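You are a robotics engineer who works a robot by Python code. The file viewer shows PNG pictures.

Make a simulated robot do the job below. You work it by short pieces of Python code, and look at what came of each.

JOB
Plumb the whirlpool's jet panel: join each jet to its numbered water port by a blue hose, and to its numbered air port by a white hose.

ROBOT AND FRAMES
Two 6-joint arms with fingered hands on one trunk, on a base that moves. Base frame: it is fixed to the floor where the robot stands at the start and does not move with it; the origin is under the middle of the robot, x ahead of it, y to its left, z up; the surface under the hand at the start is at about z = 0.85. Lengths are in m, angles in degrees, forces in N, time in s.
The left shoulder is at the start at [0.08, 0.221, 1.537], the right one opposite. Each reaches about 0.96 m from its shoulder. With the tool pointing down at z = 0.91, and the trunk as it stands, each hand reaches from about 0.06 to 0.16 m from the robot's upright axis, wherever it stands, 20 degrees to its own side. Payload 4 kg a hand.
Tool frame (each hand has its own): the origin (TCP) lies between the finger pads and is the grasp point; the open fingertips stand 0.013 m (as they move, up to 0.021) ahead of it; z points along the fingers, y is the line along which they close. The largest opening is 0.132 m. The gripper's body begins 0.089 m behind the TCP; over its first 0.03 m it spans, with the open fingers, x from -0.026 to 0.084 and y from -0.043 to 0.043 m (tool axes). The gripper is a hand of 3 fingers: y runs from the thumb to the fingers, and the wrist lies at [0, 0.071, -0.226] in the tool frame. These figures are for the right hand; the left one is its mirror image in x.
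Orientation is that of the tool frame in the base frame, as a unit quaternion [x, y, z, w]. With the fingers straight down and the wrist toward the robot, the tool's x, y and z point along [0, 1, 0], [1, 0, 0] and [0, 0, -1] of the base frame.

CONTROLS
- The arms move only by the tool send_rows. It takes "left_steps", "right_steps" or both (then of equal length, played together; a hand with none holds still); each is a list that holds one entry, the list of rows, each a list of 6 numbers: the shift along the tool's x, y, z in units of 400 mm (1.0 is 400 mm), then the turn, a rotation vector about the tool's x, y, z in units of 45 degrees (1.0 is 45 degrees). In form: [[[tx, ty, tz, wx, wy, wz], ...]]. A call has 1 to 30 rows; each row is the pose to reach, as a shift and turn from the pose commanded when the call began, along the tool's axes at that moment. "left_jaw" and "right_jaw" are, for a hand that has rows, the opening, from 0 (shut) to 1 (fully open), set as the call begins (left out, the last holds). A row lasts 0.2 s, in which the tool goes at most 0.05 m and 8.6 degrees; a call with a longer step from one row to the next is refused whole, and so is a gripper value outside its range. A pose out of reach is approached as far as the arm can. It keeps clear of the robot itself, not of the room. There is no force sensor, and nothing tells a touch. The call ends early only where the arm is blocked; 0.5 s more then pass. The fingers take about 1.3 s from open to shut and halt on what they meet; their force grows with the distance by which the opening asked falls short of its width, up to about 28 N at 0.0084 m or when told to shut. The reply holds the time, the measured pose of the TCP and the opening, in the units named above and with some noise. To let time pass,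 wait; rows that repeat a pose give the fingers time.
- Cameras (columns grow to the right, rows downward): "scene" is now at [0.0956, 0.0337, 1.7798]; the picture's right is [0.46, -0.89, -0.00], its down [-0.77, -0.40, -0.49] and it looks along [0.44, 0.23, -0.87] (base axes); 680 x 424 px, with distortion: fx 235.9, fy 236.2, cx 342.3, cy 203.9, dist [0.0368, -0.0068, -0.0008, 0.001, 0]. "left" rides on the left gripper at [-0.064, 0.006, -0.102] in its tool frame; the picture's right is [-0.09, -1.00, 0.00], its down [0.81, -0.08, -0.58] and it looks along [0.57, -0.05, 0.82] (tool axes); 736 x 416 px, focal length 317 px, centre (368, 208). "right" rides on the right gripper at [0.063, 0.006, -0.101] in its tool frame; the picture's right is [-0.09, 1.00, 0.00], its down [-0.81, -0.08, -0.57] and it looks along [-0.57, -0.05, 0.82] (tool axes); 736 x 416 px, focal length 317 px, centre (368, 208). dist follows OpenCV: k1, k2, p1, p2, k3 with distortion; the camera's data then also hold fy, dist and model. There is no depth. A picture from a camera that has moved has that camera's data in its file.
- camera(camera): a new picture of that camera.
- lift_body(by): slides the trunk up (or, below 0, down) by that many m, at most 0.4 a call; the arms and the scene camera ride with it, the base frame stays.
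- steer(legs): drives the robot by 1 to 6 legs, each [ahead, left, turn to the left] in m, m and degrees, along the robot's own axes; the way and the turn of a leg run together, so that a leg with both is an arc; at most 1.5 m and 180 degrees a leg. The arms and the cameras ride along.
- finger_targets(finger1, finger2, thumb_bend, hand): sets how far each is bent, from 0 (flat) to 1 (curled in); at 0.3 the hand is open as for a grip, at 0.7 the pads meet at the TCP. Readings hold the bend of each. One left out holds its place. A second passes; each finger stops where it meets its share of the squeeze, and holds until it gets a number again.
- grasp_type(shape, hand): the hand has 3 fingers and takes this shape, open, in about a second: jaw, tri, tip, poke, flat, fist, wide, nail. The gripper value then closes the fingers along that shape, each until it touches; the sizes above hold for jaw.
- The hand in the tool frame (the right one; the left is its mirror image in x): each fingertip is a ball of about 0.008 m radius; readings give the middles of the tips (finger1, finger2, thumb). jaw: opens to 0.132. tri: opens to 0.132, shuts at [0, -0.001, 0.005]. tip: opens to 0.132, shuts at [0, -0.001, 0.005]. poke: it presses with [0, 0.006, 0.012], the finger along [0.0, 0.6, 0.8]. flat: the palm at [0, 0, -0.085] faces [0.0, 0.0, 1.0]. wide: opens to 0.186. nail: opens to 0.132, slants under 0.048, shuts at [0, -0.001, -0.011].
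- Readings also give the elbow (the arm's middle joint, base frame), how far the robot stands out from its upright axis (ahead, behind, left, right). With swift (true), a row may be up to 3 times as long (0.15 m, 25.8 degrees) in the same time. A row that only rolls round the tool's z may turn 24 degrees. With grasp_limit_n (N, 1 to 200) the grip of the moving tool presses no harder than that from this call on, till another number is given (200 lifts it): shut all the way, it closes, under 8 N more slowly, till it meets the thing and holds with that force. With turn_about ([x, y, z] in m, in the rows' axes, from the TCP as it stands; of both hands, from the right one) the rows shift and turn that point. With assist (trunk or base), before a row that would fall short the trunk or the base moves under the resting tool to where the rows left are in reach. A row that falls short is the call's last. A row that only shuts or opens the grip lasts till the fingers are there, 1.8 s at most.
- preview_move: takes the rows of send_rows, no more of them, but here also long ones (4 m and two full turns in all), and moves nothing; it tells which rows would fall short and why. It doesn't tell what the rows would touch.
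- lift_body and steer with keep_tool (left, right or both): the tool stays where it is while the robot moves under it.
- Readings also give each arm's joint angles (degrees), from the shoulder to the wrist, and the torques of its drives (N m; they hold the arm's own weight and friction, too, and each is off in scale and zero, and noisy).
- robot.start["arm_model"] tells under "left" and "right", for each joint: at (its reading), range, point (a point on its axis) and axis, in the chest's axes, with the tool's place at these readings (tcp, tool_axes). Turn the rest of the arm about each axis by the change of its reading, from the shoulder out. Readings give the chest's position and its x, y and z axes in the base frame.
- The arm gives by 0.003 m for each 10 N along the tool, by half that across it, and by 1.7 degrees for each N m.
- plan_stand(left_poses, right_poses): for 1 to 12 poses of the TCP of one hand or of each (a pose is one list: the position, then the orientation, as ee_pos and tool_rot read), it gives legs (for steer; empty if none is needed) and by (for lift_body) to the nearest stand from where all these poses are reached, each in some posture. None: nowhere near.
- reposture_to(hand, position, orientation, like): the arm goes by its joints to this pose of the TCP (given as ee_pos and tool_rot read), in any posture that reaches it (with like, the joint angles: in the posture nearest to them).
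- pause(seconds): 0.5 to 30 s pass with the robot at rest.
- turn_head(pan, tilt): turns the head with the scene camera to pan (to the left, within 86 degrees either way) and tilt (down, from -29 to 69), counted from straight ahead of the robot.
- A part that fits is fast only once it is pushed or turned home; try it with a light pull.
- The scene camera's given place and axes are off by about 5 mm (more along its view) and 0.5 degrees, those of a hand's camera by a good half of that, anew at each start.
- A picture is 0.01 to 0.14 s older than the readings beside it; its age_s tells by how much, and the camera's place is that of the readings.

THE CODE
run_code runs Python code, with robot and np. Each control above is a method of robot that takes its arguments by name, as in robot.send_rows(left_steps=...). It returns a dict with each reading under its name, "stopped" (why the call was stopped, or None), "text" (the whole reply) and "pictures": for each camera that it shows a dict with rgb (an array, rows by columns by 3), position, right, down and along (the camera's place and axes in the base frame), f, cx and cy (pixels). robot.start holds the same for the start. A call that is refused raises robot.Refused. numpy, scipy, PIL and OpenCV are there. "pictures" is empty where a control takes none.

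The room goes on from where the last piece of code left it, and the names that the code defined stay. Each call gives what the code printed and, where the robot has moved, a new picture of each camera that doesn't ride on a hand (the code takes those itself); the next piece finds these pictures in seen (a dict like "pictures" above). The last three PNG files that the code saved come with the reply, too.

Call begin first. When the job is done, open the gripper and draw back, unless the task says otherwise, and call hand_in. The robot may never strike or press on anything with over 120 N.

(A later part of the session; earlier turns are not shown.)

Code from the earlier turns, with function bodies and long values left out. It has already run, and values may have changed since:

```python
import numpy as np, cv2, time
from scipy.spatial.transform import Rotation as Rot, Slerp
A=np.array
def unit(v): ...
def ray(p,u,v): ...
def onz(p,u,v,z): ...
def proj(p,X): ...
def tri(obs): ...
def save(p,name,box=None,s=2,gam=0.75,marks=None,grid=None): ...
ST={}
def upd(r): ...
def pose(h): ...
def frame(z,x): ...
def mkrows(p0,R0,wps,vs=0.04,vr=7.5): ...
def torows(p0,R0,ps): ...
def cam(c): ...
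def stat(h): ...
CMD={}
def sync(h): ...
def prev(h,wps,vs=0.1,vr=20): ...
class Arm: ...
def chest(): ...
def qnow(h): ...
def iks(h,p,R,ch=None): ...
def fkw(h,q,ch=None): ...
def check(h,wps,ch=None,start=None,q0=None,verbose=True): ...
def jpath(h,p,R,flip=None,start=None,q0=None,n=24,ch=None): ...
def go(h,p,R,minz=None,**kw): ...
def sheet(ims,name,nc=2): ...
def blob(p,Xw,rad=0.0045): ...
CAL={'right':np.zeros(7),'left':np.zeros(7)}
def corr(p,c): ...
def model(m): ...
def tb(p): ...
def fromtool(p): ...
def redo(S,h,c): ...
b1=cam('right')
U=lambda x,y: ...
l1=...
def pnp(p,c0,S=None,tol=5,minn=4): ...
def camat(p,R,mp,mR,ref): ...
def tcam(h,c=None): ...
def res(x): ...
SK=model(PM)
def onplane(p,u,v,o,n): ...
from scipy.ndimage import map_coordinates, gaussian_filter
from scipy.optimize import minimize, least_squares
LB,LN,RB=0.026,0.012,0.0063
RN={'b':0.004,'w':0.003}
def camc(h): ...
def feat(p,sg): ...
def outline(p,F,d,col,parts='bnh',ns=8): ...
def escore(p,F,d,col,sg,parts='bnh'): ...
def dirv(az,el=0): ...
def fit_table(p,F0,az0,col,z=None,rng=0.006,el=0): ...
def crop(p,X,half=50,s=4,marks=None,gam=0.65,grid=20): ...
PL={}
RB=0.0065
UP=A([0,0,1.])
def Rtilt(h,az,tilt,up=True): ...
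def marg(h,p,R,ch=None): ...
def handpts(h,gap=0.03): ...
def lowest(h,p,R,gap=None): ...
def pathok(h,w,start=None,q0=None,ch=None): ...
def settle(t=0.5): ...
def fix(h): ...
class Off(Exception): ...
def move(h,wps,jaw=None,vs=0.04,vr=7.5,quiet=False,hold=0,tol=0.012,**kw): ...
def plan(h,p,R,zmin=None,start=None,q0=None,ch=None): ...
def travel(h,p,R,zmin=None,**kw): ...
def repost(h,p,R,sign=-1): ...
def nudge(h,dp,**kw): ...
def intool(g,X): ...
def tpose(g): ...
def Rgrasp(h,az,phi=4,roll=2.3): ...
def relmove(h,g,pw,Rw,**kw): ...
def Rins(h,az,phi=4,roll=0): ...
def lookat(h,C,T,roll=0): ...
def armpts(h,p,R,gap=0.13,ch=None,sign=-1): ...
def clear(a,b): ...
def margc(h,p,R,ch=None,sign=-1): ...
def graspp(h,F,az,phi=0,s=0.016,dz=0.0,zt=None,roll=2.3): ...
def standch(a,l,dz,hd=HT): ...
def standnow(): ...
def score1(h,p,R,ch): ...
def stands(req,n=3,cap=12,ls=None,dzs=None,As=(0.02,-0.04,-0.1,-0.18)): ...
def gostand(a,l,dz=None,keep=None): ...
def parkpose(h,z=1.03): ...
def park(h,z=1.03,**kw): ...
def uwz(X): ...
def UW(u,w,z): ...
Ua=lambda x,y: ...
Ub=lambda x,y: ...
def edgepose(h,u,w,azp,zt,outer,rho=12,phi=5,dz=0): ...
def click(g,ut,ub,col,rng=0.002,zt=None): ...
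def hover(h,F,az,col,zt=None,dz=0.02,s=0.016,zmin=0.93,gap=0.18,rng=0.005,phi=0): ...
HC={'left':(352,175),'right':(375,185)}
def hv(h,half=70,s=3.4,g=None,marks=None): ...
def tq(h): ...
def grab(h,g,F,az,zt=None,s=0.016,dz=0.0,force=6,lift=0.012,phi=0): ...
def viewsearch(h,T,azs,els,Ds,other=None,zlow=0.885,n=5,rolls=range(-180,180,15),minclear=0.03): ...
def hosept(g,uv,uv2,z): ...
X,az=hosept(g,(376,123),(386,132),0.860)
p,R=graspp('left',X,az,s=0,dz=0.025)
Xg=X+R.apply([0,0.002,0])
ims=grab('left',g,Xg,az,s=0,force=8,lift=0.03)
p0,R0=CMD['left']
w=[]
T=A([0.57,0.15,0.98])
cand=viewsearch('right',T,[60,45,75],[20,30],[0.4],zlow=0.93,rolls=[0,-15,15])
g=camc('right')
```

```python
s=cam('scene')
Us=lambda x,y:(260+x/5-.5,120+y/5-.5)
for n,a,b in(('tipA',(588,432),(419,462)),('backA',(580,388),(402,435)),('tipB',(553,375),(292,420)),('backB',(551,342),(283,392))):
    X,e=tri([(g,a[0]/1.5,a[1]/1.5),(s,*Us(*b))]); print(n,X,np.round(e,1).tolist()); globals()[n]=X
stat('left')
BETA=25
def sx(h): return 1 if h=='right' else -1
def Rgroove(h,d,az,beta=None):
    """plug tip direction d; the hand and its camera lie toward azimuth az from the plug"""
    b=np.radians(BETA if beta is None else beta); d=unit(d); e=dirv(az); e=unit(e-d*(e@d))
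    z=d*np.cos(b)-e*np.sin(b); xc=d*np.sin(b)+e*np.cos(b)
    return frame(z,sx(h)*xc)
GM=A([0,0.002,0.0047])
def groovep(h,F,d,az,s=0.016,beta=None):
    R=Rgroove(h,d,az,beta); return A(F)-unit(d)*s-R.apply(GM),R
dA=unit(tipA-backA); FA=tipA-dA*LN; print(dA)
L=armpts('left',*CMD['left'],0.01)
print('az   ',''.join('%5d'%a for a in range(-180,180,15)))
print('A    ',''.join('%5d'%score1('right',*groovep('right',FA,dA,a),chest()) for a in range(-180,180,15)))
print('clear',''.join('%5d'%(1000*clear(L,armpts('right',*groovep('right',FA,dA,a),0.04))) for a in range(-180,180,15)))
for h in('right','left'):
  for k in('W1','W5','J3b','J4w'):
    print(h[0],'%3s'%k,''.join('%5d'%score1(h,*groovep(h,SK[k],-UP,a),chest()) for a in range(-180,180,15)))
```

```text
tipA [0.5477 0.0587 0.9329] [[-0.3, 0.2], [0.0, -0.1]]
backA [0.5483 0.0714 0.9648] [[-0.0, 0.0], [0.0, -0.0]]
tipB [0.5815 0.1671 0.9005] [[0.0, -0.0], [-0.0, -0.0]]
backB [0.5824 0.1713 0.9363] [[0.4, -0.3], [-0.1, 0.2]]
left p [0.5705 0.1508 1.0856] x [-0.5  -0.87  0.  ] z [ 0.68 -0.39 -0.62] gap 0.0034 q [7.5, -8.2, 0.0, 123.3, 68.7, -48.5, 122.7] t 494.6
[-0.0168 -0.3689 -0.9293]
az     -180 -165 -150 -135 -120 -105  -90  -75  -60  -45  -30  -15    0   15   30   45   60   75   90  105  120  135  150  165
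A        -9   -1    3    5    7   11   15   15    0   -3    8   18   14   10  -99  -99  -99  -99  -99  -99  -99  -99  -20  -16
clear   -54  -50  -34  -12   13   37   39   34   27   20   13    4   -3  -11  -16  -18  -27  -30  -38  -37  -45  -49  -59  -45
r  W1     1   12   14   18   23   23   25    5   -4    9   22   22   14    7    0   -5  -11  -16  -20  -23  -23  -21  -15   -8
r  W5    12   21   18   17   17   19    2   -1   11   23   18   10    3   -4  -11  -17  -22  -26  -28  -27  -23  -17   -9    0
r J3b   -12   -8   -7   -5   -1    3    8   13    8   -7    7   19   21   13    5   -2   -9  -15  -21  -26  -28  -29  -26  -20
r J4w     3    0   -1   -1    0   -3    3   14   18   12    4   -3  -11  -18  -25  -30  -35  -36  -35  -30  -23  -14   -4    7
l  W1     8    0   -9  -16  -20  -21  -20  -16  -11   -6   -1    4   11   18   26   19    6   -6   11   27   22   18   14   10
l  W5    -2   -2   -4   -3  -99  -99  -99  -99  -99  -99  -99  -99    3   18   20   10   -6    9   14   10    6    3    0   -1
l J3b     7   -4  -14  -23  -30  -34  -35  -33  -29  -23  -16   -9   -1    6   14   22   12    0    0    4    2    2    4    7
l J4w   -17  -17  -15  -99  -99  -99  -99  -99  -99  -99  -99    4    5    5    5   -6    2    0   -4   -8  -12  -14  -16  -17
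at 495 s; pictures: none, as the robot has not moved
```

```python
lib11 = r'''
def basis(d):
    d=unit(d); a=unit(np.cross(d,[1,0,0]) if abs(d[0])<.8 else np.cross(d,[0,1,0])); return a,np.cross(d,a)
def fit3(gs,F0,d0,col,parts='bn',rng=0.006,prior=None,sgs=(2.0,1.2,0.7)):
    a,b=basis(d0); d0=unit(d0); C0=A(F0)-d0*0.007
    def un(x):
        d=unit(d0+a*x[3]*.02+b*x[4]*.02); return C0+A(x[:3])/1000+d*0.007,d
    def f(x,sg):
        F,d=un(x); v=-np.mean([escore(g,F,d,col,sg,parts) for g in gs])
        return v+(prior(F,d) if prior else 0)
    x=np.zeros(5)
    if rng>0:
        # place the plug in each picture on its own, then intersect the rays
        obs=[]
        for g in gs:
            gr=np.arange(-rng,rng+1e-9,0.0015)
            sc,off=max([(escore(g,A(F0)+g['right']*i+g['down']*j,d0,col,2.0,parts),(i,j)) for i in gr for j in gr])
            obs.append((g,*proj(g,C0+g['right']*off[0]+g['down']*off[1]))); last=g['right']*off[0]+g['down']*off[1]
        x[:3]=((tri(obs)[0]-C0) if len(gs)>1 else last)*1000
    for sg in sgs:
        for rep in range(2):
            r=minimize(f,x,args=(sg,),method='Nelder-Mead',options=dict(initial_simplex=np.vstack([x,x+np.diag([.6,.6,.6,2,2])*sg]),xatol=.05,fatol=2e-4,maxfev=400)); x=r.x
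    F,d=un(x); return F,d,-r.fun
def camk(h):
    """picture whose camera pose comes from the commanded tool pose"""
    g=camc(h); t=tcam(h); p,R=CMD[h]; q=dict(g); q['meas']=g
    q['position']=p+R.apply(t['position'])
    for k in('right','down','along'): q[k]=R.apply(t[k])
    return q
def ov(g,F,d,col,half=60,s=3,parts='bn'): return crop(g,A(F)-unit(d)*0.007,half,s,outline(g,F,d,col,parts)[0])
'''
open('lib11.py','w').write(lib11); exec(lib11)
upd(robot.grasp_type(shape='jaw',hand='right'))
AZ=-90; p,R=groovep('right',FA,dA,AZ); e=dirv(AZ); e=unit(e-dA*(e@dA)); y=R.apply([0,1,0])
print(plan('right',p+e*0.08+UP*0.02,R,0.93)[2:])
travel('right',p+e*0.08+UP*0.02,R,zmin=0.93,jaw=0.7,quiet=True); fix('right'); 
gs=[]
for k in(-1,1):
    move('right',(p+e*0.04+y*0.025*k+UP*0.01,R),quiet=True); settle(); gs.append(camk('right'))
t0=time.time(); F,d,sc=fit3(gs,FA,dA,'b',rng=0.012); print(F,d,sc,time.time()-t0)
print(fit3([g['meas'] for g in gs],F,d,'b',rng=0.003))
sheet([ov(g,F,d,'b',70,4) for g in gs],'a',2)
```

```text
(np.float64(8.239029205780682), np.float64(2.838348108117856), array([ -26.9725,   13.4814,  110.7822,  -18.4077,  -89.2992, -150.3069]), 1)
[0.5519 0.0675 0.942 ] [ 0.0279 -0.1988 -0.9796] 0.6153993186141764 1.4203259944915771
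(array([0.5531, 0.0666, 0.9416]), array([ 0.0292, -0.2568, -0.966 ]), np.float64(0.6364190869388127))
at 506 s; pictures: scene, a.png
```

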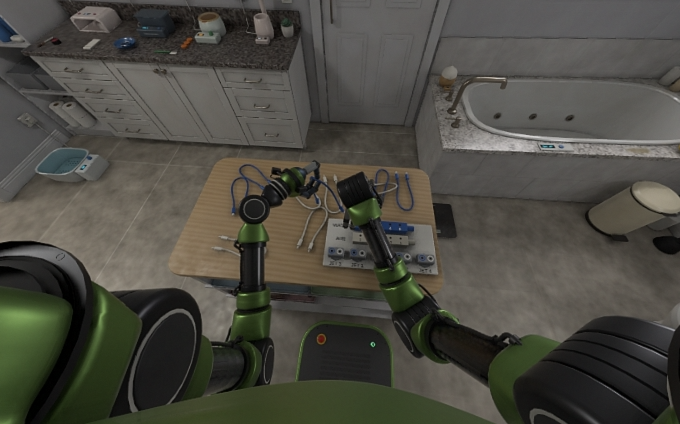

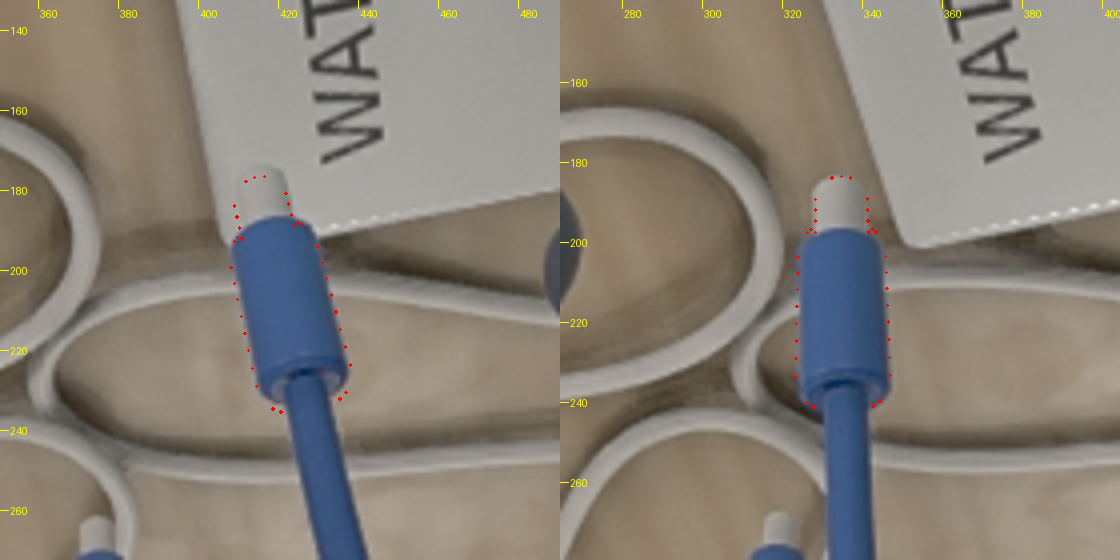

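```python
def dimfit(g,F,az,col):
    global RB,LB,LN
    sv=(RB,LB,LN,RN[col])
    def f(x):
        global RB,LB,LN
        RB,LB,LN,RN[col]=A(x[3:])/1000
        return -escore(g,A([x[0]/1000,x[1]/1000,0.8505+RB]),dirv(x[2]),col,0.6)
    x=np.r_[F[:2]*1000,az,A(sv)*1000]
    for k in range(3): x=minimize(f,x,method='Nelder-Mead',options=dict(initial_simplex=np.vstack([x,x+np.diag([.4,.4,2,.3,.4,.4,.3])]),xatol=.02,fatol=1e-4)).x
    RB,LB,LN,RN[col]=sv; return x[3:].round(2)
cb=corr(b1,CAL['right'])
for ut,ub,col in (((378,248),(379,189),'b'),((436,250),(440,190),'b'),((248,218),(301,195),'w'),((224,164),(277,140),'w')):
    F_,a_=click(cb,ut,ub,col); print(col,dimfit(cb,F_,a_,col))
lc=corr(l1,CAL['left'])
for n in('B1b','B2a','B2b','W1a','W1b'): print(n,dimfit(lc,*PL[n],n[0].lower()))
for i in range(5):
    g=camk('right'); Fi,di,sc=fit3([g],F,d,'b',rng=0.003,sgs=(1.2,.7)); print(proj(g,Fi).round(1),proj(g,Fi-di*LB).round(1),Fi,di,ST['time']); settle(0.5)
```

```text
b [ 6.81 26.17 12.25  4.23]
b [ 6.58 26.2  12.33  4.19]
w [ 6.59 26.13 12.16  2.96]
w [ 6.5  26.07 12.35  2.92]
B1b [ 6.42 26.12 12.75  4.01]
B2a [ 6.87 25.38 11.39  4.02]
B2b [ 6.53 25.86 11.47  4.14]
W1a [ 6.35 26.06 12.6   2.49]
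W1b [ 6.31 25.83 13.07  2.74]
[334.5 201.8] [335.5 239. ] [0.5538 0.0746 0.933 ] [ 0.0138 -0.3723 -0.928 ] 505.8
[335.2 201.6] [336.1 238.3] [0.5533 0.0744 0.9331] [ 0.0157 -0.3449 -0.9385] 506.3
[335.2 201.7] [336.1 238.5] [0.5533 0.0742 0.9334] [ 0.015  -0.3494 -0.9368] 506.8
[335.1 201.7] [336.1 238.7] [0.5534 0.0748 0.9326] [ 0.0124 -0.3646 -0.9311] 507.4
[335.1 201.6] [336.1 238.3] [0.5534 0.0746 0.9328] [ 0.0159 -0.3501 -0.9366] 507.9
at 508 s; pictures: scene
```

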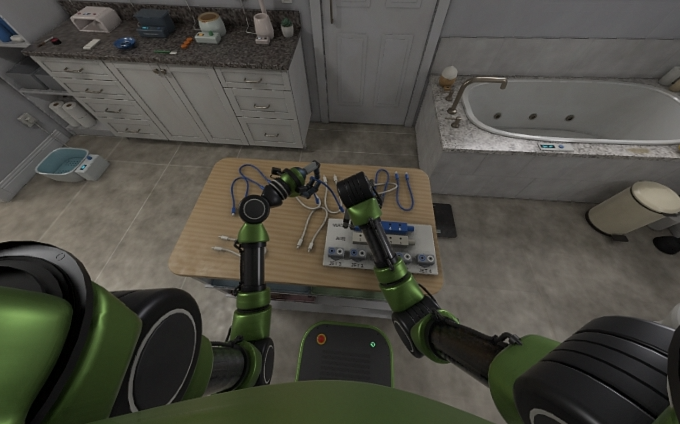

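```python
def feat(p,sg):
    key=('feat2',sg)
    if key not in p:
        im=p['rgb'].astype(np.float32); im=im/(np.median(im)+10)
        L=im.mean(2); F=np.stack([0.7*L,2.0*(im[...,2]-im[...,0])/2,1.5*(im[...,1]-L)],-1)
        p[key]=cv2.GaussianBlur(F,(0,0),sg)
    return p[key]
print('single',fit3([g],F,d,'b',rng=0.003,sgs=(1.2,.7)))
dA=unit([0.015,-0.35,-0.94]); FA=A([0.552,0.068,0.941])
gs=[]
for a in(-130,-80):
    p,R=groovep('right',FA,dA,a); e=dirv(a); e=unit(e-dA*(e@dA)); P=p+e*0.04
    print(a,score1('right',P,R,chest()),clear(L,armpts('right',P,R,0.09)))
    travel('right',P,R,quiet=True); settle(); gs.append(camk('right'))
F,d,sc=fit3(gs,FA,dA,'b',rng=0.009); print(F,d,sc)
print(fit3([g['meas'] for g in gs],F,d,'b',rng=0.003))
for g in gs: print('single',fit3([g],F,d,'b',rng=0.003,sgs=(1.2,.7)))
sheet([ov(g,F,d,'b',50,5) for g in gs],'a',2)
```

```text
single (array([0.5532, 0.0735, 0.9343]), array([ 0.027 , -0.3278, -0.9444]), np.float64(0.625000781246594))
-130 5.337378988970471 0.03220993668695705
-80 17.200814390943947 0.07185536225404845
[0.5512 0.0699 0.9375] [ 0.0316 -0.3078 -0.9509] 0.6297721649919237
(array([0.5521, 0.0692, 0.9383]), array([ 0.0304, -0.3044, -0.9521]), np.float64(0.6038239578760806))
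single (array([0.5533, 0.0713, 0.9349]), array([-0.0037, -0.3471, -0.9378]), np.float64(0.6641257355610529))
single (array([0.5504, 0.0729, 0.9337]), array([ 0.0419, -0.3866, -0.9213]), np.float64(0.6229802551014083))
at 513 s; pictures: scene, a.png
```

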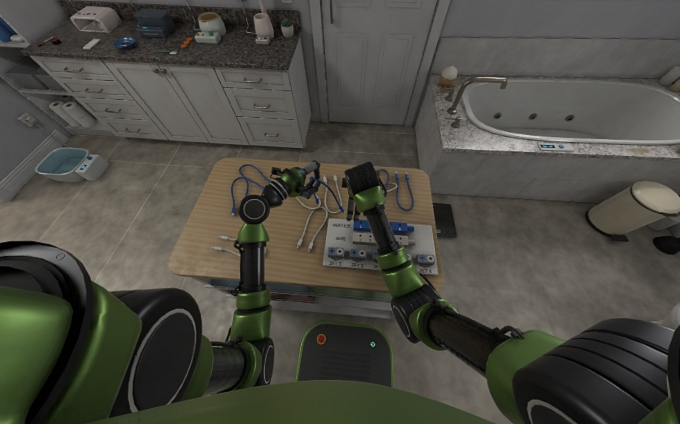

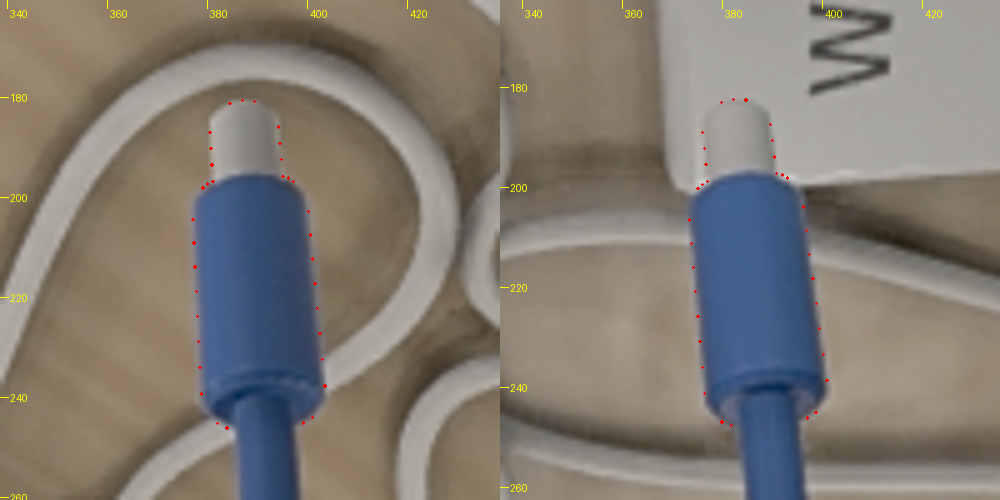

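```python
HC['right']=(378,185)
AZ=-85; p,R=groovep('right',F,d,AZ); e=unit(dirv(AZ)-d*(dirv(AZ)@d))
move('right',(p+e*0.03,R),jaw=0.27,hold=5,quiet=True)
move('right',(p,R),vs=0.008,quiet=True); settle(); g=camk('right')
Fi,di,sc=fit3([g],F,d,'b',rng=0.003,sgs=(1.2,.7)); print(intool(g,Fi),R.inv().apply(di),'want',intool(g,F),R.inv().apply(d))
ims=[hv('right',g=g,marks=outline(g,F,d,'b','bn')[0])]
move('right',CMD['right'],jaw=0,hold=8,grasp_limit_n=10,quiet=True); settle(); print(ST['right_fingertips'],ST['right_finger_gap']); ims.append(hv('right'))
move('right',CMD['right'],jaw=0,hold=5,grasp_limit_n=22,quiet=True); settle(); print(ST['right_fingertips'],ST['right_finger_gap']); ims.append(hv('right'))
sheet(ims,'a',3)
```

```text
[0.0063 0.0008 0.0208] [ 0.4516 -0.0034  0.8922] want [0.0068 0.002  0.0192] [0.4226 0.     0.9063]
[[0.0121, 0.0084, 0.0056], [-0.0126, 0.0095, 0.0049], [-0.0004, -0.0093, 0.003]] 0.0044
[[0.012, 0.0005, 0.0023], [-0.0122, 0.0024, 0.0028], [-0.0001, -0.0033, 0.0013]] 0.0001
at 523 s; pictures: scene, a.png
```

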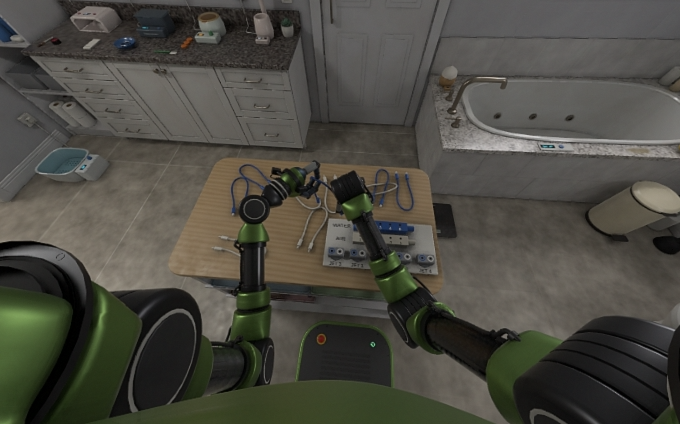

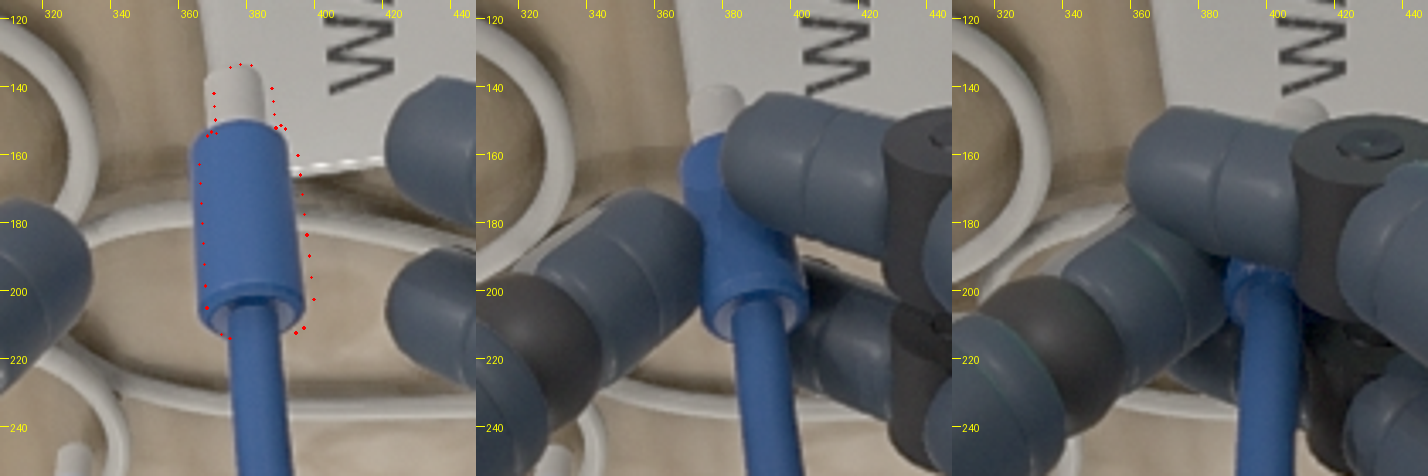

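```python
print(ST['right_bend'])
upd(robot.finger_targets(thumb_bend=0.56,hand='right')); ims=[hv('right')]; print(ST['right_bend'],ST['right_fingertips'])
upd(robot.finger_targets(finger2=0.56,hand='right')); ims.append(hv('right')); print(ST['right_bend'],ST['right_fingertips'])
upd(robot.finger_targets(finger1=0.56,hand='right')); ims.append(hv('right')); print(ST['right_bend'],ST['right_fingertips'],ST['left_finger_gap'])
sheet(ims,'a',3)
```

```text
[0.73, 0.73, 0.74]
[0.78, 0.77, 0.56] [[0.0117, -0.0091, -0.0018], [-0.012, -0.0072, -0.0008], [-0.0003, -0.032, 0.0045]]
[0.78, 0.56, 0.56] [[0.0125, -0.0084, -0.0017], [-0.0131, 0.0304, 0.0058], [-0.0003, -0.032, 0.0045]]
[0.57, 0.56, 0.56] [[0.012, 0.0284, 0.0064], [-0.0127, 0.0305, 0.0053], [-0.0003, -0.032, 0.0045]] 0.0034
at 527 s; pictures: scene, a.png
```

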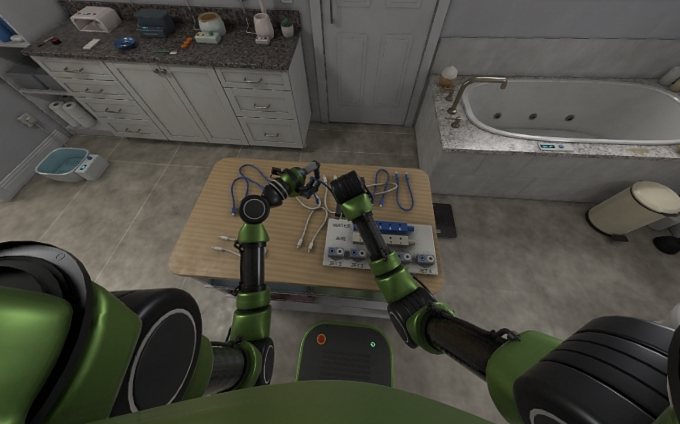

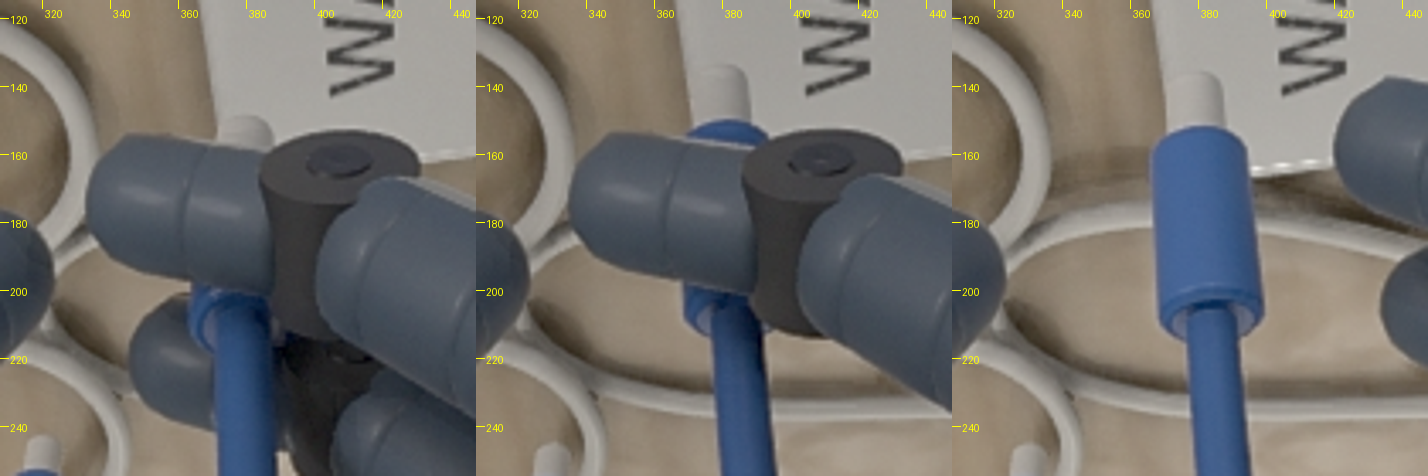

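```python
BETA=30
move('right',CMD['right'],jaw=0.27,hold=4,quiet=True,grasp_limit_n=200); settle()
g=camk('right'); Fi,di,sc=fit3([g],F,d,'b',rng=0.003,sgs=(1.2,.7))
r=unit(Fi-g['position']); F=Fi+r*((F-Fi)@r)*0.5; print(F,d,di)
p,R=groovep('right',F,d,AZ,s=0.017); move('right',(p,R),vs=0.005,quiet=True); settle(); ims=[hv('right')]
move('right',CMD['right'],jaw=0,hold=8,grasp_limit_n=8,quiet=True); settle(); print(ST['right_fingertips'],ST['right_finger_gap']); ims.append(hv('right'))
p2,R2=groovep('right',F+[0,0,0.005],-UP,AZ,s=0.017)
move('right',(p2,R2),vs=0.01,vr=4,quiet=True); settle(5); print(ST['right_fingertips'],ST['right_finger_gap']); ims.append(hv('right'))
sheet(ims,'a',3)
```

```text
[0.5519 0.0706 0.9365] [ 0.0316 -0.3078 -0.9509] [ 0.0371 -0.3419 -0.939 ]
[[0.0115, 0.0133, 0.0054], [-0.0117, 0.0101, 0.003], [0.0003, -0.0078, 0.0042]] 0.0044
[[0.0124, 0.012, 0.005], [-0.0117, 0.0101, 0.003], [0.0003, -0.0078, 0.0042]] 0.0044
at 542 s; pictures: scene, a.png
```

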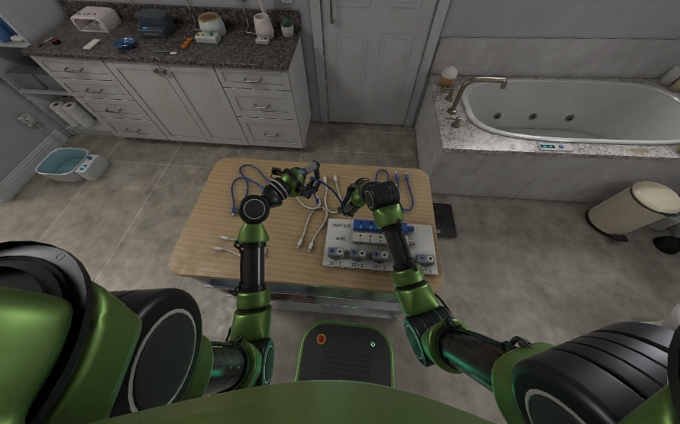

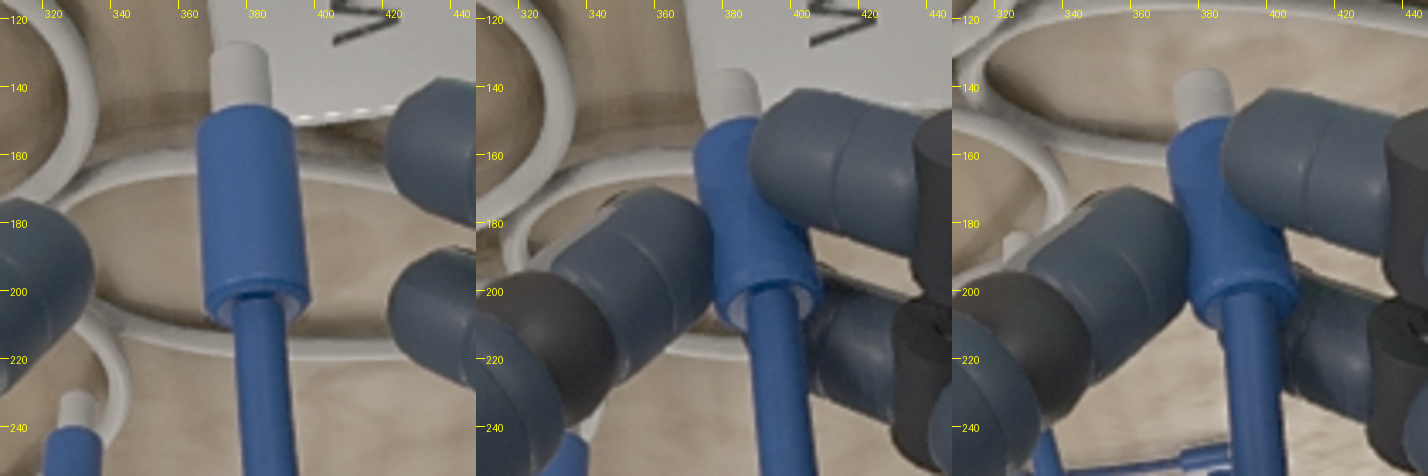

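```python
gl=camc('left'); gr=camc('right'); save(gl,'a',s=1.5,marks=[proj(gl,pose('right')[0])],gam=.6)
stat('left');stat('right')
dP=SK['W4']+[0,0,0.025]-(F+[0,0,0.005]); print(dP)
for a in(-130,-115,-100,-85):
    p,R=groovep('right',SK['W4']+[0,0,0.025],-UP,a); print(a,score1('right',p,R,chest()),score1('right',p-[0,0,.025],R,chest()),score1('left',CMD['left'][0]+dP,CMD['left'][1],chest()),clear(armpts('left',CMD['left'][0]+dP,CMD['left'][1],.01),armpts('right',p,R,.01)))
```

```text
left p [0.5703 0.1504 1.0848] x [-0.49 -0.87  0.01] z [ 0.68 -0.39 -0.62] gap 0.0034 q [7.5, -8.3, 0.0, 123.4, 68.7, -48.5, 122.7] t 541.8
right p [0.5548 0.0686 0.9627] x [ 0.08 -0.86 -0.5 ] z [-0.05  0.5  -0.87] gap 0.0044 q [-22.5, 7.0, 0.0, 105.0, 5.4, -63.8, -144.6] t 541.8
[ 0.0043 -0.1814 -0.0199]
-130 16.593010717365388 15.82632700553603 14.986032885064901 0.07571341928955048
-115 17.58320339425609 16.816436017976258 14.986032885064901 0.08396335882555998
-100 20.16667988421682 19.23306435004764 14.986032885064901 0.09047269139396139
-85 1.7469249092976895 -0.20972480783018455 14.986032885064901 0.08861452634334038
at 542 s; pictures: a.png
```

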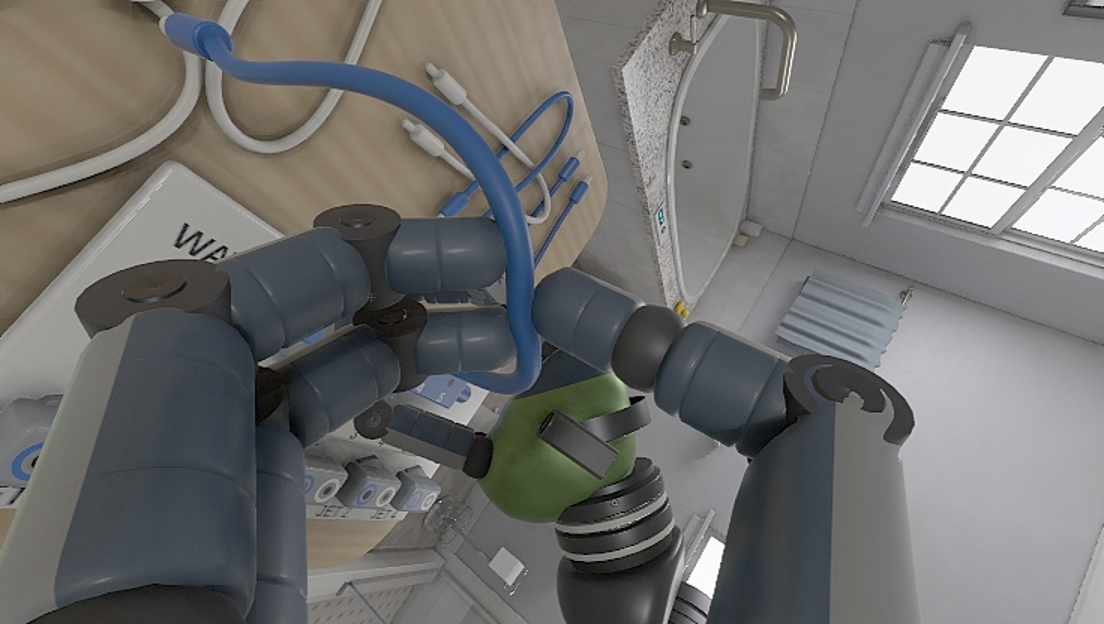

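```python
P,r=armpts('right',*pose('right'),0.004); print(proj(gl,gr['position']),[(proj(gl,x).round(0).tolist()) for x in P[9:17]])
def inhand(h,g,col,beta0=None,s0=0.017,w=1.0):
    """plug in the tool frame, from the hand's own camera; axis through the grip's middle"""
    t=dict(g); t.update(tcam(h)); b=np.radians((BETA-6) if beta0 is None else beta0)
    tips=A(ST[h+'_fingertips']); zc=(tips[:2,2].mean()+tips[2,2])/2
    def un(x):
        d=unit([sx(h)*np.sin(b+x[0]*.02),x[1]*.02,np.cos(b+x[0]*.02)]); M=A([x[4]/1000,x[2]/1000,0.0044]); return M+d*(s0+x[3]/1000),d
    def f(x,sg): return -escore2(t,*un(x),col,sg,h)+w*0.01*(x[4]/1.0)**2+0.0002*x[0]**2
    best=None
    for y0 in(1,3,5):
        x=A([0,0,y0,0,0.])
        for sg in(1.8,1.0,.7):
            r=minimize(f,x,args=(sg,),method='Nelder-Mead',options=dict(initial_simplex=np.vstack([x,x+np.diag([2,2,.6,.8,.4])]),xatol=.05,fatol=1e-4)); x=r.x
        if best is None or r.fun<best.fun: best=r
    F,d=un(best.x); return F,d,t,best
def visible(t,uv,h):
    tips=A(ST[h+'_fingertips']); ok=np.ones(len(uv),bool)
    i=0 if tips[0][0]*sx(h)>0 else 1
    for c,e in((tips[i],tips[i]+[0,.016,-.019]),(tips[2],tips[2]+[0,-.013,-.016])):
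        a,b=proj(t,c),proj(t,e); R=0.0083*t['f']/((c-t['position'])@t['along'])+1
        k=np.clip((uv-a)@(b-a)/((b-a)@(b-a)),0,1); ok&=np.linalg.norm(uv-a-k[:,None]*(b-a),axis=1)>R
    return ok
def escore2(p,F,d,col,sg,h):
    uv,nn,W=outline(p,F,d,col,'bn'); I=feat(p,sg); e=max(1,sg); ok=visible(p,uv,h)
    a=(uv+nn*e);b=(uv-nn*e)
    g=np.stack([map_coordinates(I[...,k],[a[:,1],a[:,0]],order=1,mode='nearest')-map_coordinates(I[...,k],[b[:,1],b[:,0]],order=1,mode='nearest') for k in range(3)],1)
    v=np.sqrt(np.linalg.norm(g,axis=1)+0.01); return (v*W*ok).sum()/((W*ok).sum()+1e-9)
Ft,dt,t,b=inhand('right',gr,'b'); print(Ft,dt,np.degrees(np.arctan2(dt[0],dt[2])),b.x,b.fun)
uv=outline(t,Ft,dt,'b','bn')[0]; crop(t,(385,175),55,7,uv[visible(t,uv,'right')]).save('a.png')
```

```text
[351.8548 279.9626] [[367.0, 253.0], [392.0, 271.0], [340.0, 293.0], [367.0, 311.0], [352.0, 283.0], [410.0, 328.0], [421.0, 385.0], [438.0, 451.0]]
[0.0061 0.0039 0.0205] [ 0.3598 -0.0837  0.9293] 21.163284966581802 [-2.4755 -4.1977  5.3246  0.2849 -0.0817] -0.5247753913673254
at 542 s; pictures: a.png
```

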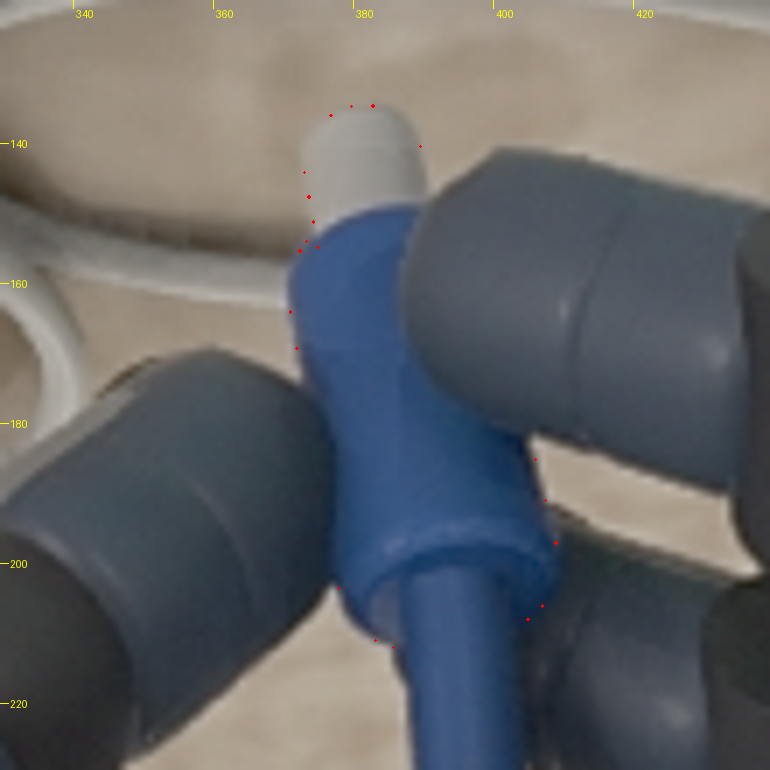

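```python
lib12 = r'''
def resample(p0,R0,w,n):
    P=[(p0,R0)]+list(w); c=[0]
    for a,b in zip(P[:-1],P[1:]): c.append(c[-1]+1e-6+max(np.linalg.norm(b[0]-a[0])/0.04,np.degrees((a[1].inv()*b[1]).magnitude())/7.5))
    out=[]
    for t in np.linspace(0,c[-1],n+1)[1:]:
        i=min(np.searchsorted(c,t-1e-12),len(P)-1); f=(t-c[i-1])/(c[i]-c[i-1]); a,b=P[i-1],P[i]
        out.append((a[0]+(b[0]-a[0])*f,a[1]*Rot.from_rotvec((a[1].inv()*b[1]).as_rotvec()*f)))
    return out,c[-1]
def move2(W,speed=0.45,minclear=0.01,check=True):
    W={h:([w] if isinstance(w,tuple) else w) for h,w in W.items()}
    W={h:[(A(p,float),R) for p,R in w] for h,w in W.items()}
    n=int(np.ceil(max(resample(*CMD[h],W[h],1)[1] for h in W)/speed))+1
    PS={h:resample(*CMD[h],W[h],n)[0] for h in W}
    if check:
        for h in W:
            mm,mj,q=pathok(h,W[h])
            if mm<1 or mj>20: raise Exception('no path %s: margin %.0f step %.0f'%(h,mm,mj))
        cl=min(clear(*[armpts(h,*(PS[h][i] if h in PS else CMD[h]),ST[h+'_finger_gap']) for h in('left','right')]) for i in range(n))
        if cl<minclear: raise Exception('hands too close %.3f'%cl)
    for i in range(0,n,30):
        r=upd(robot.send_rows(**{h+'_steps':[torows(*CMD[h],PS[h][i:i+30])] for h in W}))
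        bad=bool(r['stopped'])
        for h in W:
            CMD[h]=PS[h][i:i+30][-1]; p,R=pose(h)
            if np.linalg.norm(p-CMD[h][0])>0.012 or np.degrees((R*CMD[h][1].inv()).magnitude())>4: bad=True
        if bad:
            print('STOPPED',r['stopped'],r['text'][-300:])
            for h in W: stat(h); sync(h)
            raise Off('move2')
def Rhold(h,dt,az,d=None):
    """orientation that points the held plug (dt, tool frame) along d with the camera toward az"""
    d=-UP if d is None else unit(d); e=dirv(az); e=unit(e-d*(e@d)); xc=A([sx(h),0,0.]); xc=unit(xc-dt*(xc@dt))
    return Rot.from_matrix(np.stack([d,e,np.cross(d,e)],1)@np.stack([dt,xc,np.cross(dt,xc)],1).T)
def tippose(h,Ft,dt,az,X):
    R=Rhold(h,dt,az); return A(X)-R.apply(Ft+dt*LN),R
def panelcam(g,tol=7,only=None):
    """refit the camera of picture g on the sockets it shows; returns the refitted camera and the sockets used"""
    raw=dict(g); c=np.zeros(7); o=[]
    for it in range(3):
        pc=corr(raw,c); o=[]
        for k,Xw in SK.items():
            if k in DONE or (only and k not in only) or (Xw-pc['position'])@pc['along']<0.05: continue
            b=blob2(pc,k)
            if b is not None and np.linalg.norm(proj(pc,Xw)-b)<tol: o.append((k,b))
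        if not o: return g,[],None
        f=lambda d: np.r_[np.ravel([proj(corr(raw,np.r_[d,0]),SK[k])-b for k,b in o]),0.3*d/A([.002]*3+[.004]*3)]
        s2=least_squares(f,c[:6],x_scale=.001,loss='soft_l1',f_scale=0.5); c=np.r_[s2.x,0]; tol=max(2,tol/2.5)
    return corr(raw,c),o,np.abs(f(s2.x)[:-6]).max()
DONE=set()
def blob2(p,k,search=7):
    """dark hole of socket k, by matching its projected ellipse"""
    X=SK[k]; r=0.0043 if (k[0]=='W' or k[-1]=='b') else 0.0035
    uv=proj(p,X); H,Wd=p['rgb'].shape[:2]
    th=np.linspace(0,2*np.pi,24,endpoint=False); ring=np.stack([np.cos(th),np.sin(th),0*th],1)
    el=proj(p,X+ring*r)-uv; R=np.abs(el).max()
    if not(R*1.5<uv[0]<Wd-R*1.5 and R*1.5<uv[1]<H-R*1.5): return None
    if 'mx' not in p: p['mx']=cv2.GaussianBlur(p['rgb'].max(2).astype(np.float32),(0,0),.6)
    I=p['mx']; n=el/np.linalg.norm(el,axis=1)[:,None]
    def smp(P): return map_coordinates(I,[P[...,1],P[...,0]],order=1,mode='nearest')
    def con(C):
        C=A(C).reshape(-1,1,2); return smp(C+el+n*1.1)-smp(C+el-n*1.1)
    G=np.stack(np.meshgrid(np.arange(-search,search+.1,1),np.arange(-search,search+.1,1)),-1).reshape(-1,2)+uv
    sc=lambda C: np.sqrt(np.clip(con(C),0,None)+1).mean(1)
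    c=G[np.argmax(sc(G))]
    for st in(.33,.1):
        G=np.stack(np.meshgrid(np.arange(-3,4)*st,np.arange(-3,4)*st),-1).reshape(-1,2)+c; c=G[np.argmax(sc(G))]
    v=con(c)[0]
    if np.percentile(v,12)<8 or np.median(v)<18: return None
    return c
'''
open('lib12.py','w').write(lib12); exec(lib12)
AZ=-110; k='W4'
p,R=tippose('right',Ft,dt,AZ,SK[k]+[0,0,0.012])
pl=CMD['left'][0]+[0.012,-0.175,-0.01]
pm=(p+CMD['right'][0])/2; pm[2]=CMD['right'][0][2]
move2({'right':[(p+[0,0,.015],R),(p,R)],'left':(pl,CMD['left'][1])}); settle(1)
print(ST['right_fingertips'],ST['left_finger_gap'])
g=camc('right'); gp,o,e=panelcam(g); print([x[0] for x in o],e,(gp['position']-g['position'])*1000)
save(g,'a',s=2,marks=[x[1] for x in o],gam=.65)
```

```text
[[0.0126, 0.0105, 0.0034], [-0.0117, 0.0111, 0.0055], [0.0003, -0.0078, 0.0042]] 0.0035
['W4', 'A4', 'W5', 'J3b', 'J3w', 'J1b', 'J1w', 'J5b', 'J5w'] 1.0843518638802792 [-1.0369  2.405   0.7432]
at 547 s; pictures: scene, a.png
```

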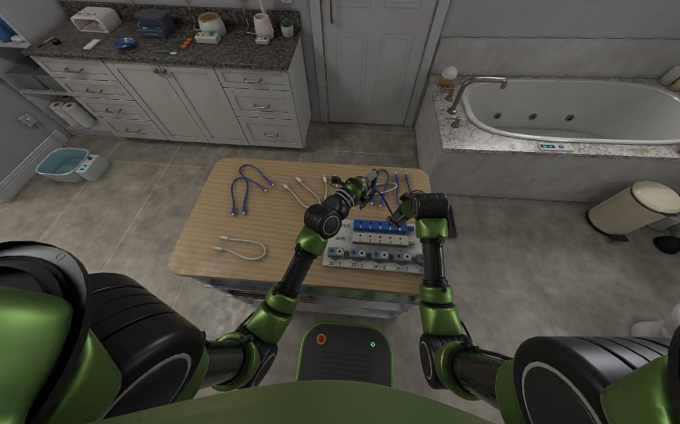

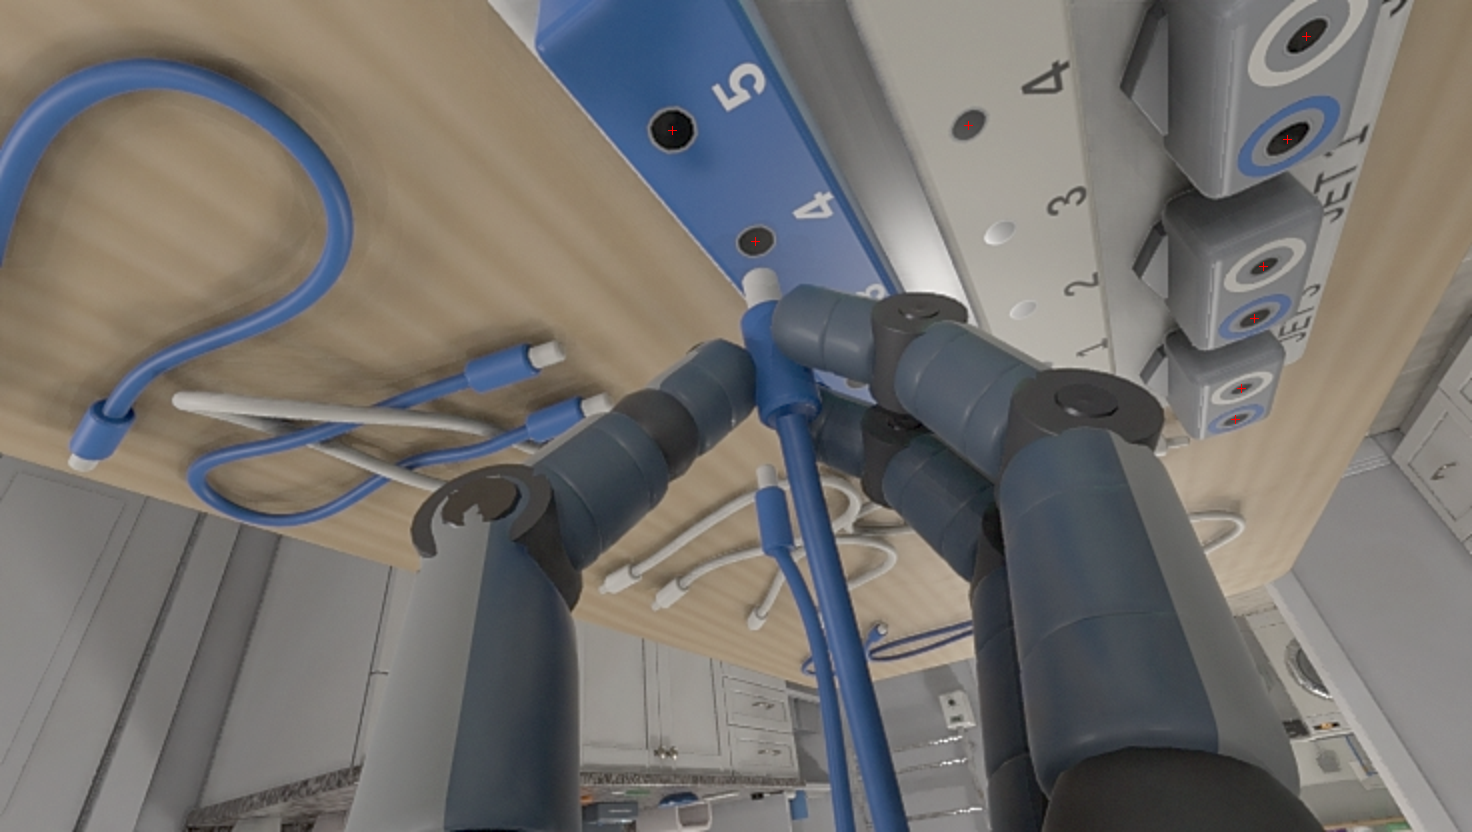

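```python
def look(h,k,col,ref=None):
    g=camc(h); gp,o,e=panelcam(g); 
    Ft,dt,t,b=inhand(h,g,col)
    tp,tR=tpose(gp); tip=tp+tR.apply(Ft+dt*LN); d=tR.apply(dt)
    print('%s n=%d%s e=%.1f'%(k,len(o),'*' if k in [x[0] for x in o] else '',e or 0),'tip-socket',((tip-SK[k])*1000).round(1),'tilt',np.degrees(d[:2]).round(1),'beta %.1f'%np.degrees(np.arctan2(abs(dt[0]),dt[2])),'Ft',(Ft*1000).round(1),'sc %.2f'%-b.fun)
    uv=outline(t,Ft,dt,col,'bn')[0]
    th=np.linspace(0,6.28,12); ring=proj(gp,SK[k]+0.0043*np.stack([np.cos(th),np.sin(th),0*th],1))
    im=crop(t,(HC[h][0],165),55,4.3,np.r_[uv[visible(t,uv,h)],ring])
    return dict(g=g,gp=gp,Ft=Ft,dt=dt,tip=tip,d=d,im=im,tp=tp,tR=tR,o=o)
def servo(h,k,L,height,rot=True,vs=0.004):
    p0,R0=CMD[h]; tipc=p0+R0.apply(L['Ft']+L['dt']*LN); R=R0
    if rot:
        ax=np.cross(L['d'],-UP); R=Rot.from_rotvec(ax)*R0
    tipn=tipc+(SK[k]+UP*height-L['tip'])
    move(h,(tipn-R.apply(L['Ft']+L['dt']*LN),R),vs=vs,vr=3,quiet=True); settle()
L1=look('right',k,'b'); servo('right',k,L1,0.007)
L2=look('right',k,'b'); servo('right',k,L2,0.003,rot=False)
L3=look('right',k,'b')
sheet([L1['im'],L2['im'],L3['im']],'a',3)
```

```text
W4 n=9* e=0.7 tip-socket [ 0.6 -1.6 15.9] tilt [ 0.6 -2. ] beta 22.8 Ft [ 5.9  3.6 18.8] sc 0.60
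W4 n=10* e=0.9 tip-socket [0.9 0.9 6.2] tilt [ 2.1 -1.9] beta 23.9 Ft [ 7.   3.2 20.3] sc 0.52
W4 n=10* e=0.9 tip-socket [-0.6 -1.4  8.1] tilt [ 0.8 -6.8] beta 29.0 Ft [ 6.   4.  14.8] sc 0.58
at 559 s; pictures: scene, a.png
```

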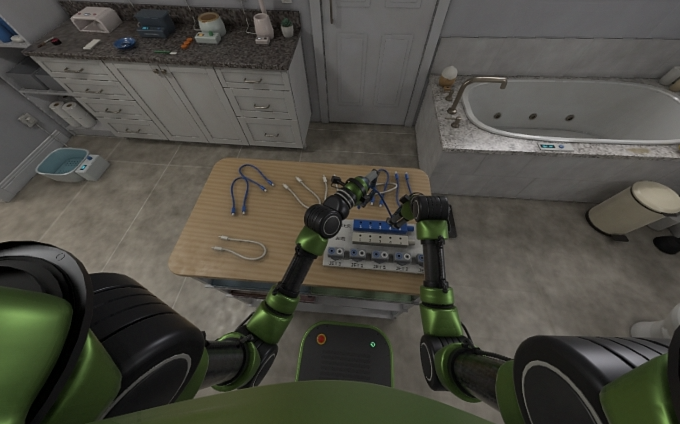

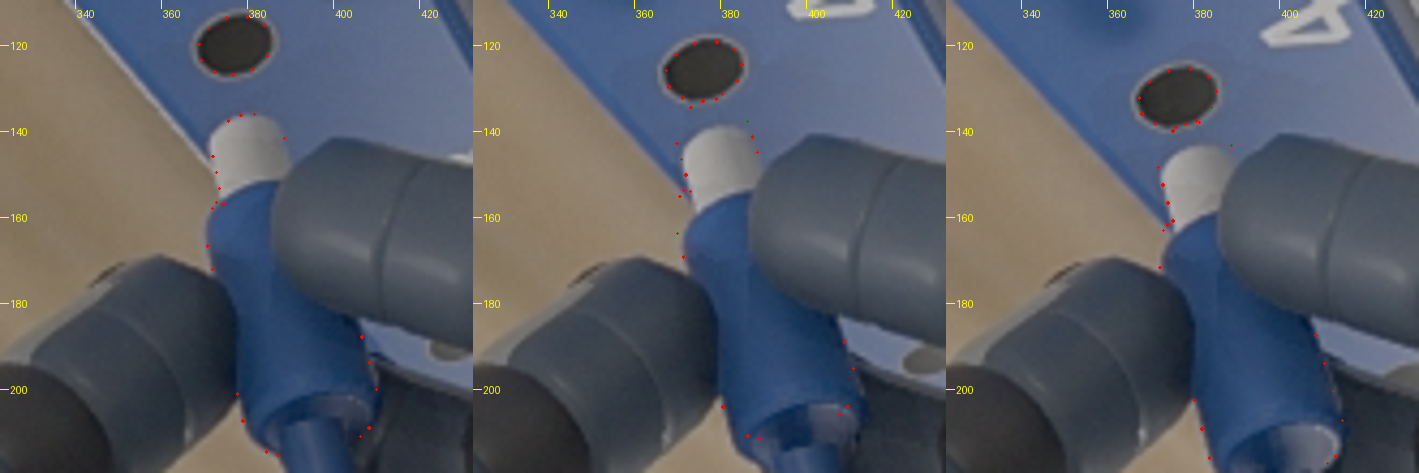

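```python
move2({'left':(A([0.59,-0.055,1.055]),CMD['left'][1])},speed=0.3); settle()
print(clear(armpts('left',*CMD['left'],.01),armpts('right',*CMD['right'],.01)),ST['right_fingertips'])
def inhand(h,g,col,beta0=None,s0=0.017,w=1.0):
    t=dict(g); t.update(tcam(h)); b=np.radians((BETA-7) if beta0 is None else beta0)
    def un(x):
        d=unit([sx(h)*np.sin(b+x[0]*.02),x[1]*.02,np.cos(b+x[0]*.02)]); M=A([x[4]/1000,x[2]/1000,0.0044]); return M+d*(s0+x[3]/1000),d
    def f(x,sg): return -escore2(t,*un(x),col,sg,h)+w*0.01*(x[4]/1.0)**2+0.0002*x[0]**2
    G=sorted([(f(x,1.5),x) for x in [A([0,ty,y0,s,0.]) for y0 in np.arange(-1,7.1,1) for s in np.arange(-7,6.1,1.5) for ty in(-5,0)]],key=lambda t:t[0])
    best=None
    for _,x in G[:3]:
        for sg in(1.2,.7):
            r=minimize(f,x,args=(sg,),method='Nelder-Mead',options=dict(initial_simplex=np.vstack([x,x+np.diag([2,2,.5,.6,.4])]),xatol=.05,fatol=2e-4)); x=r.x
        if best is None or r.fun<best.fun: best=r
    F,d=un(best.x); return F,d,t,best
L1=look('right',k,'b'); servo('right',k,L1,0.003,rot=False)
L2=look('right',k,'b')
sheet([L1['im'],L2['im']],'a',2)
```

```text
0.060545377675783496 [[0.0119, 0.0112, 0.0047], [-0.0124, 0.0115, 0.005], [0.0001, -0.0066, 0.002]]
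W4 n=10* e=1.0 tip-socket [-1.  -0.7  7.4] tilt [ 2.9 -2.9] beta 24.5 Ft [ 4.5  4.8 14.2] sc 0.58
W4 n=10* e=0.8 tip-socket [-3.1  4.2  3.4] tilt [-1.9  6.7] beta 16.9 Ft [ 3.1  7.4 14.3] sc 0.60
at 566 s; pictures: scene, a.png
```

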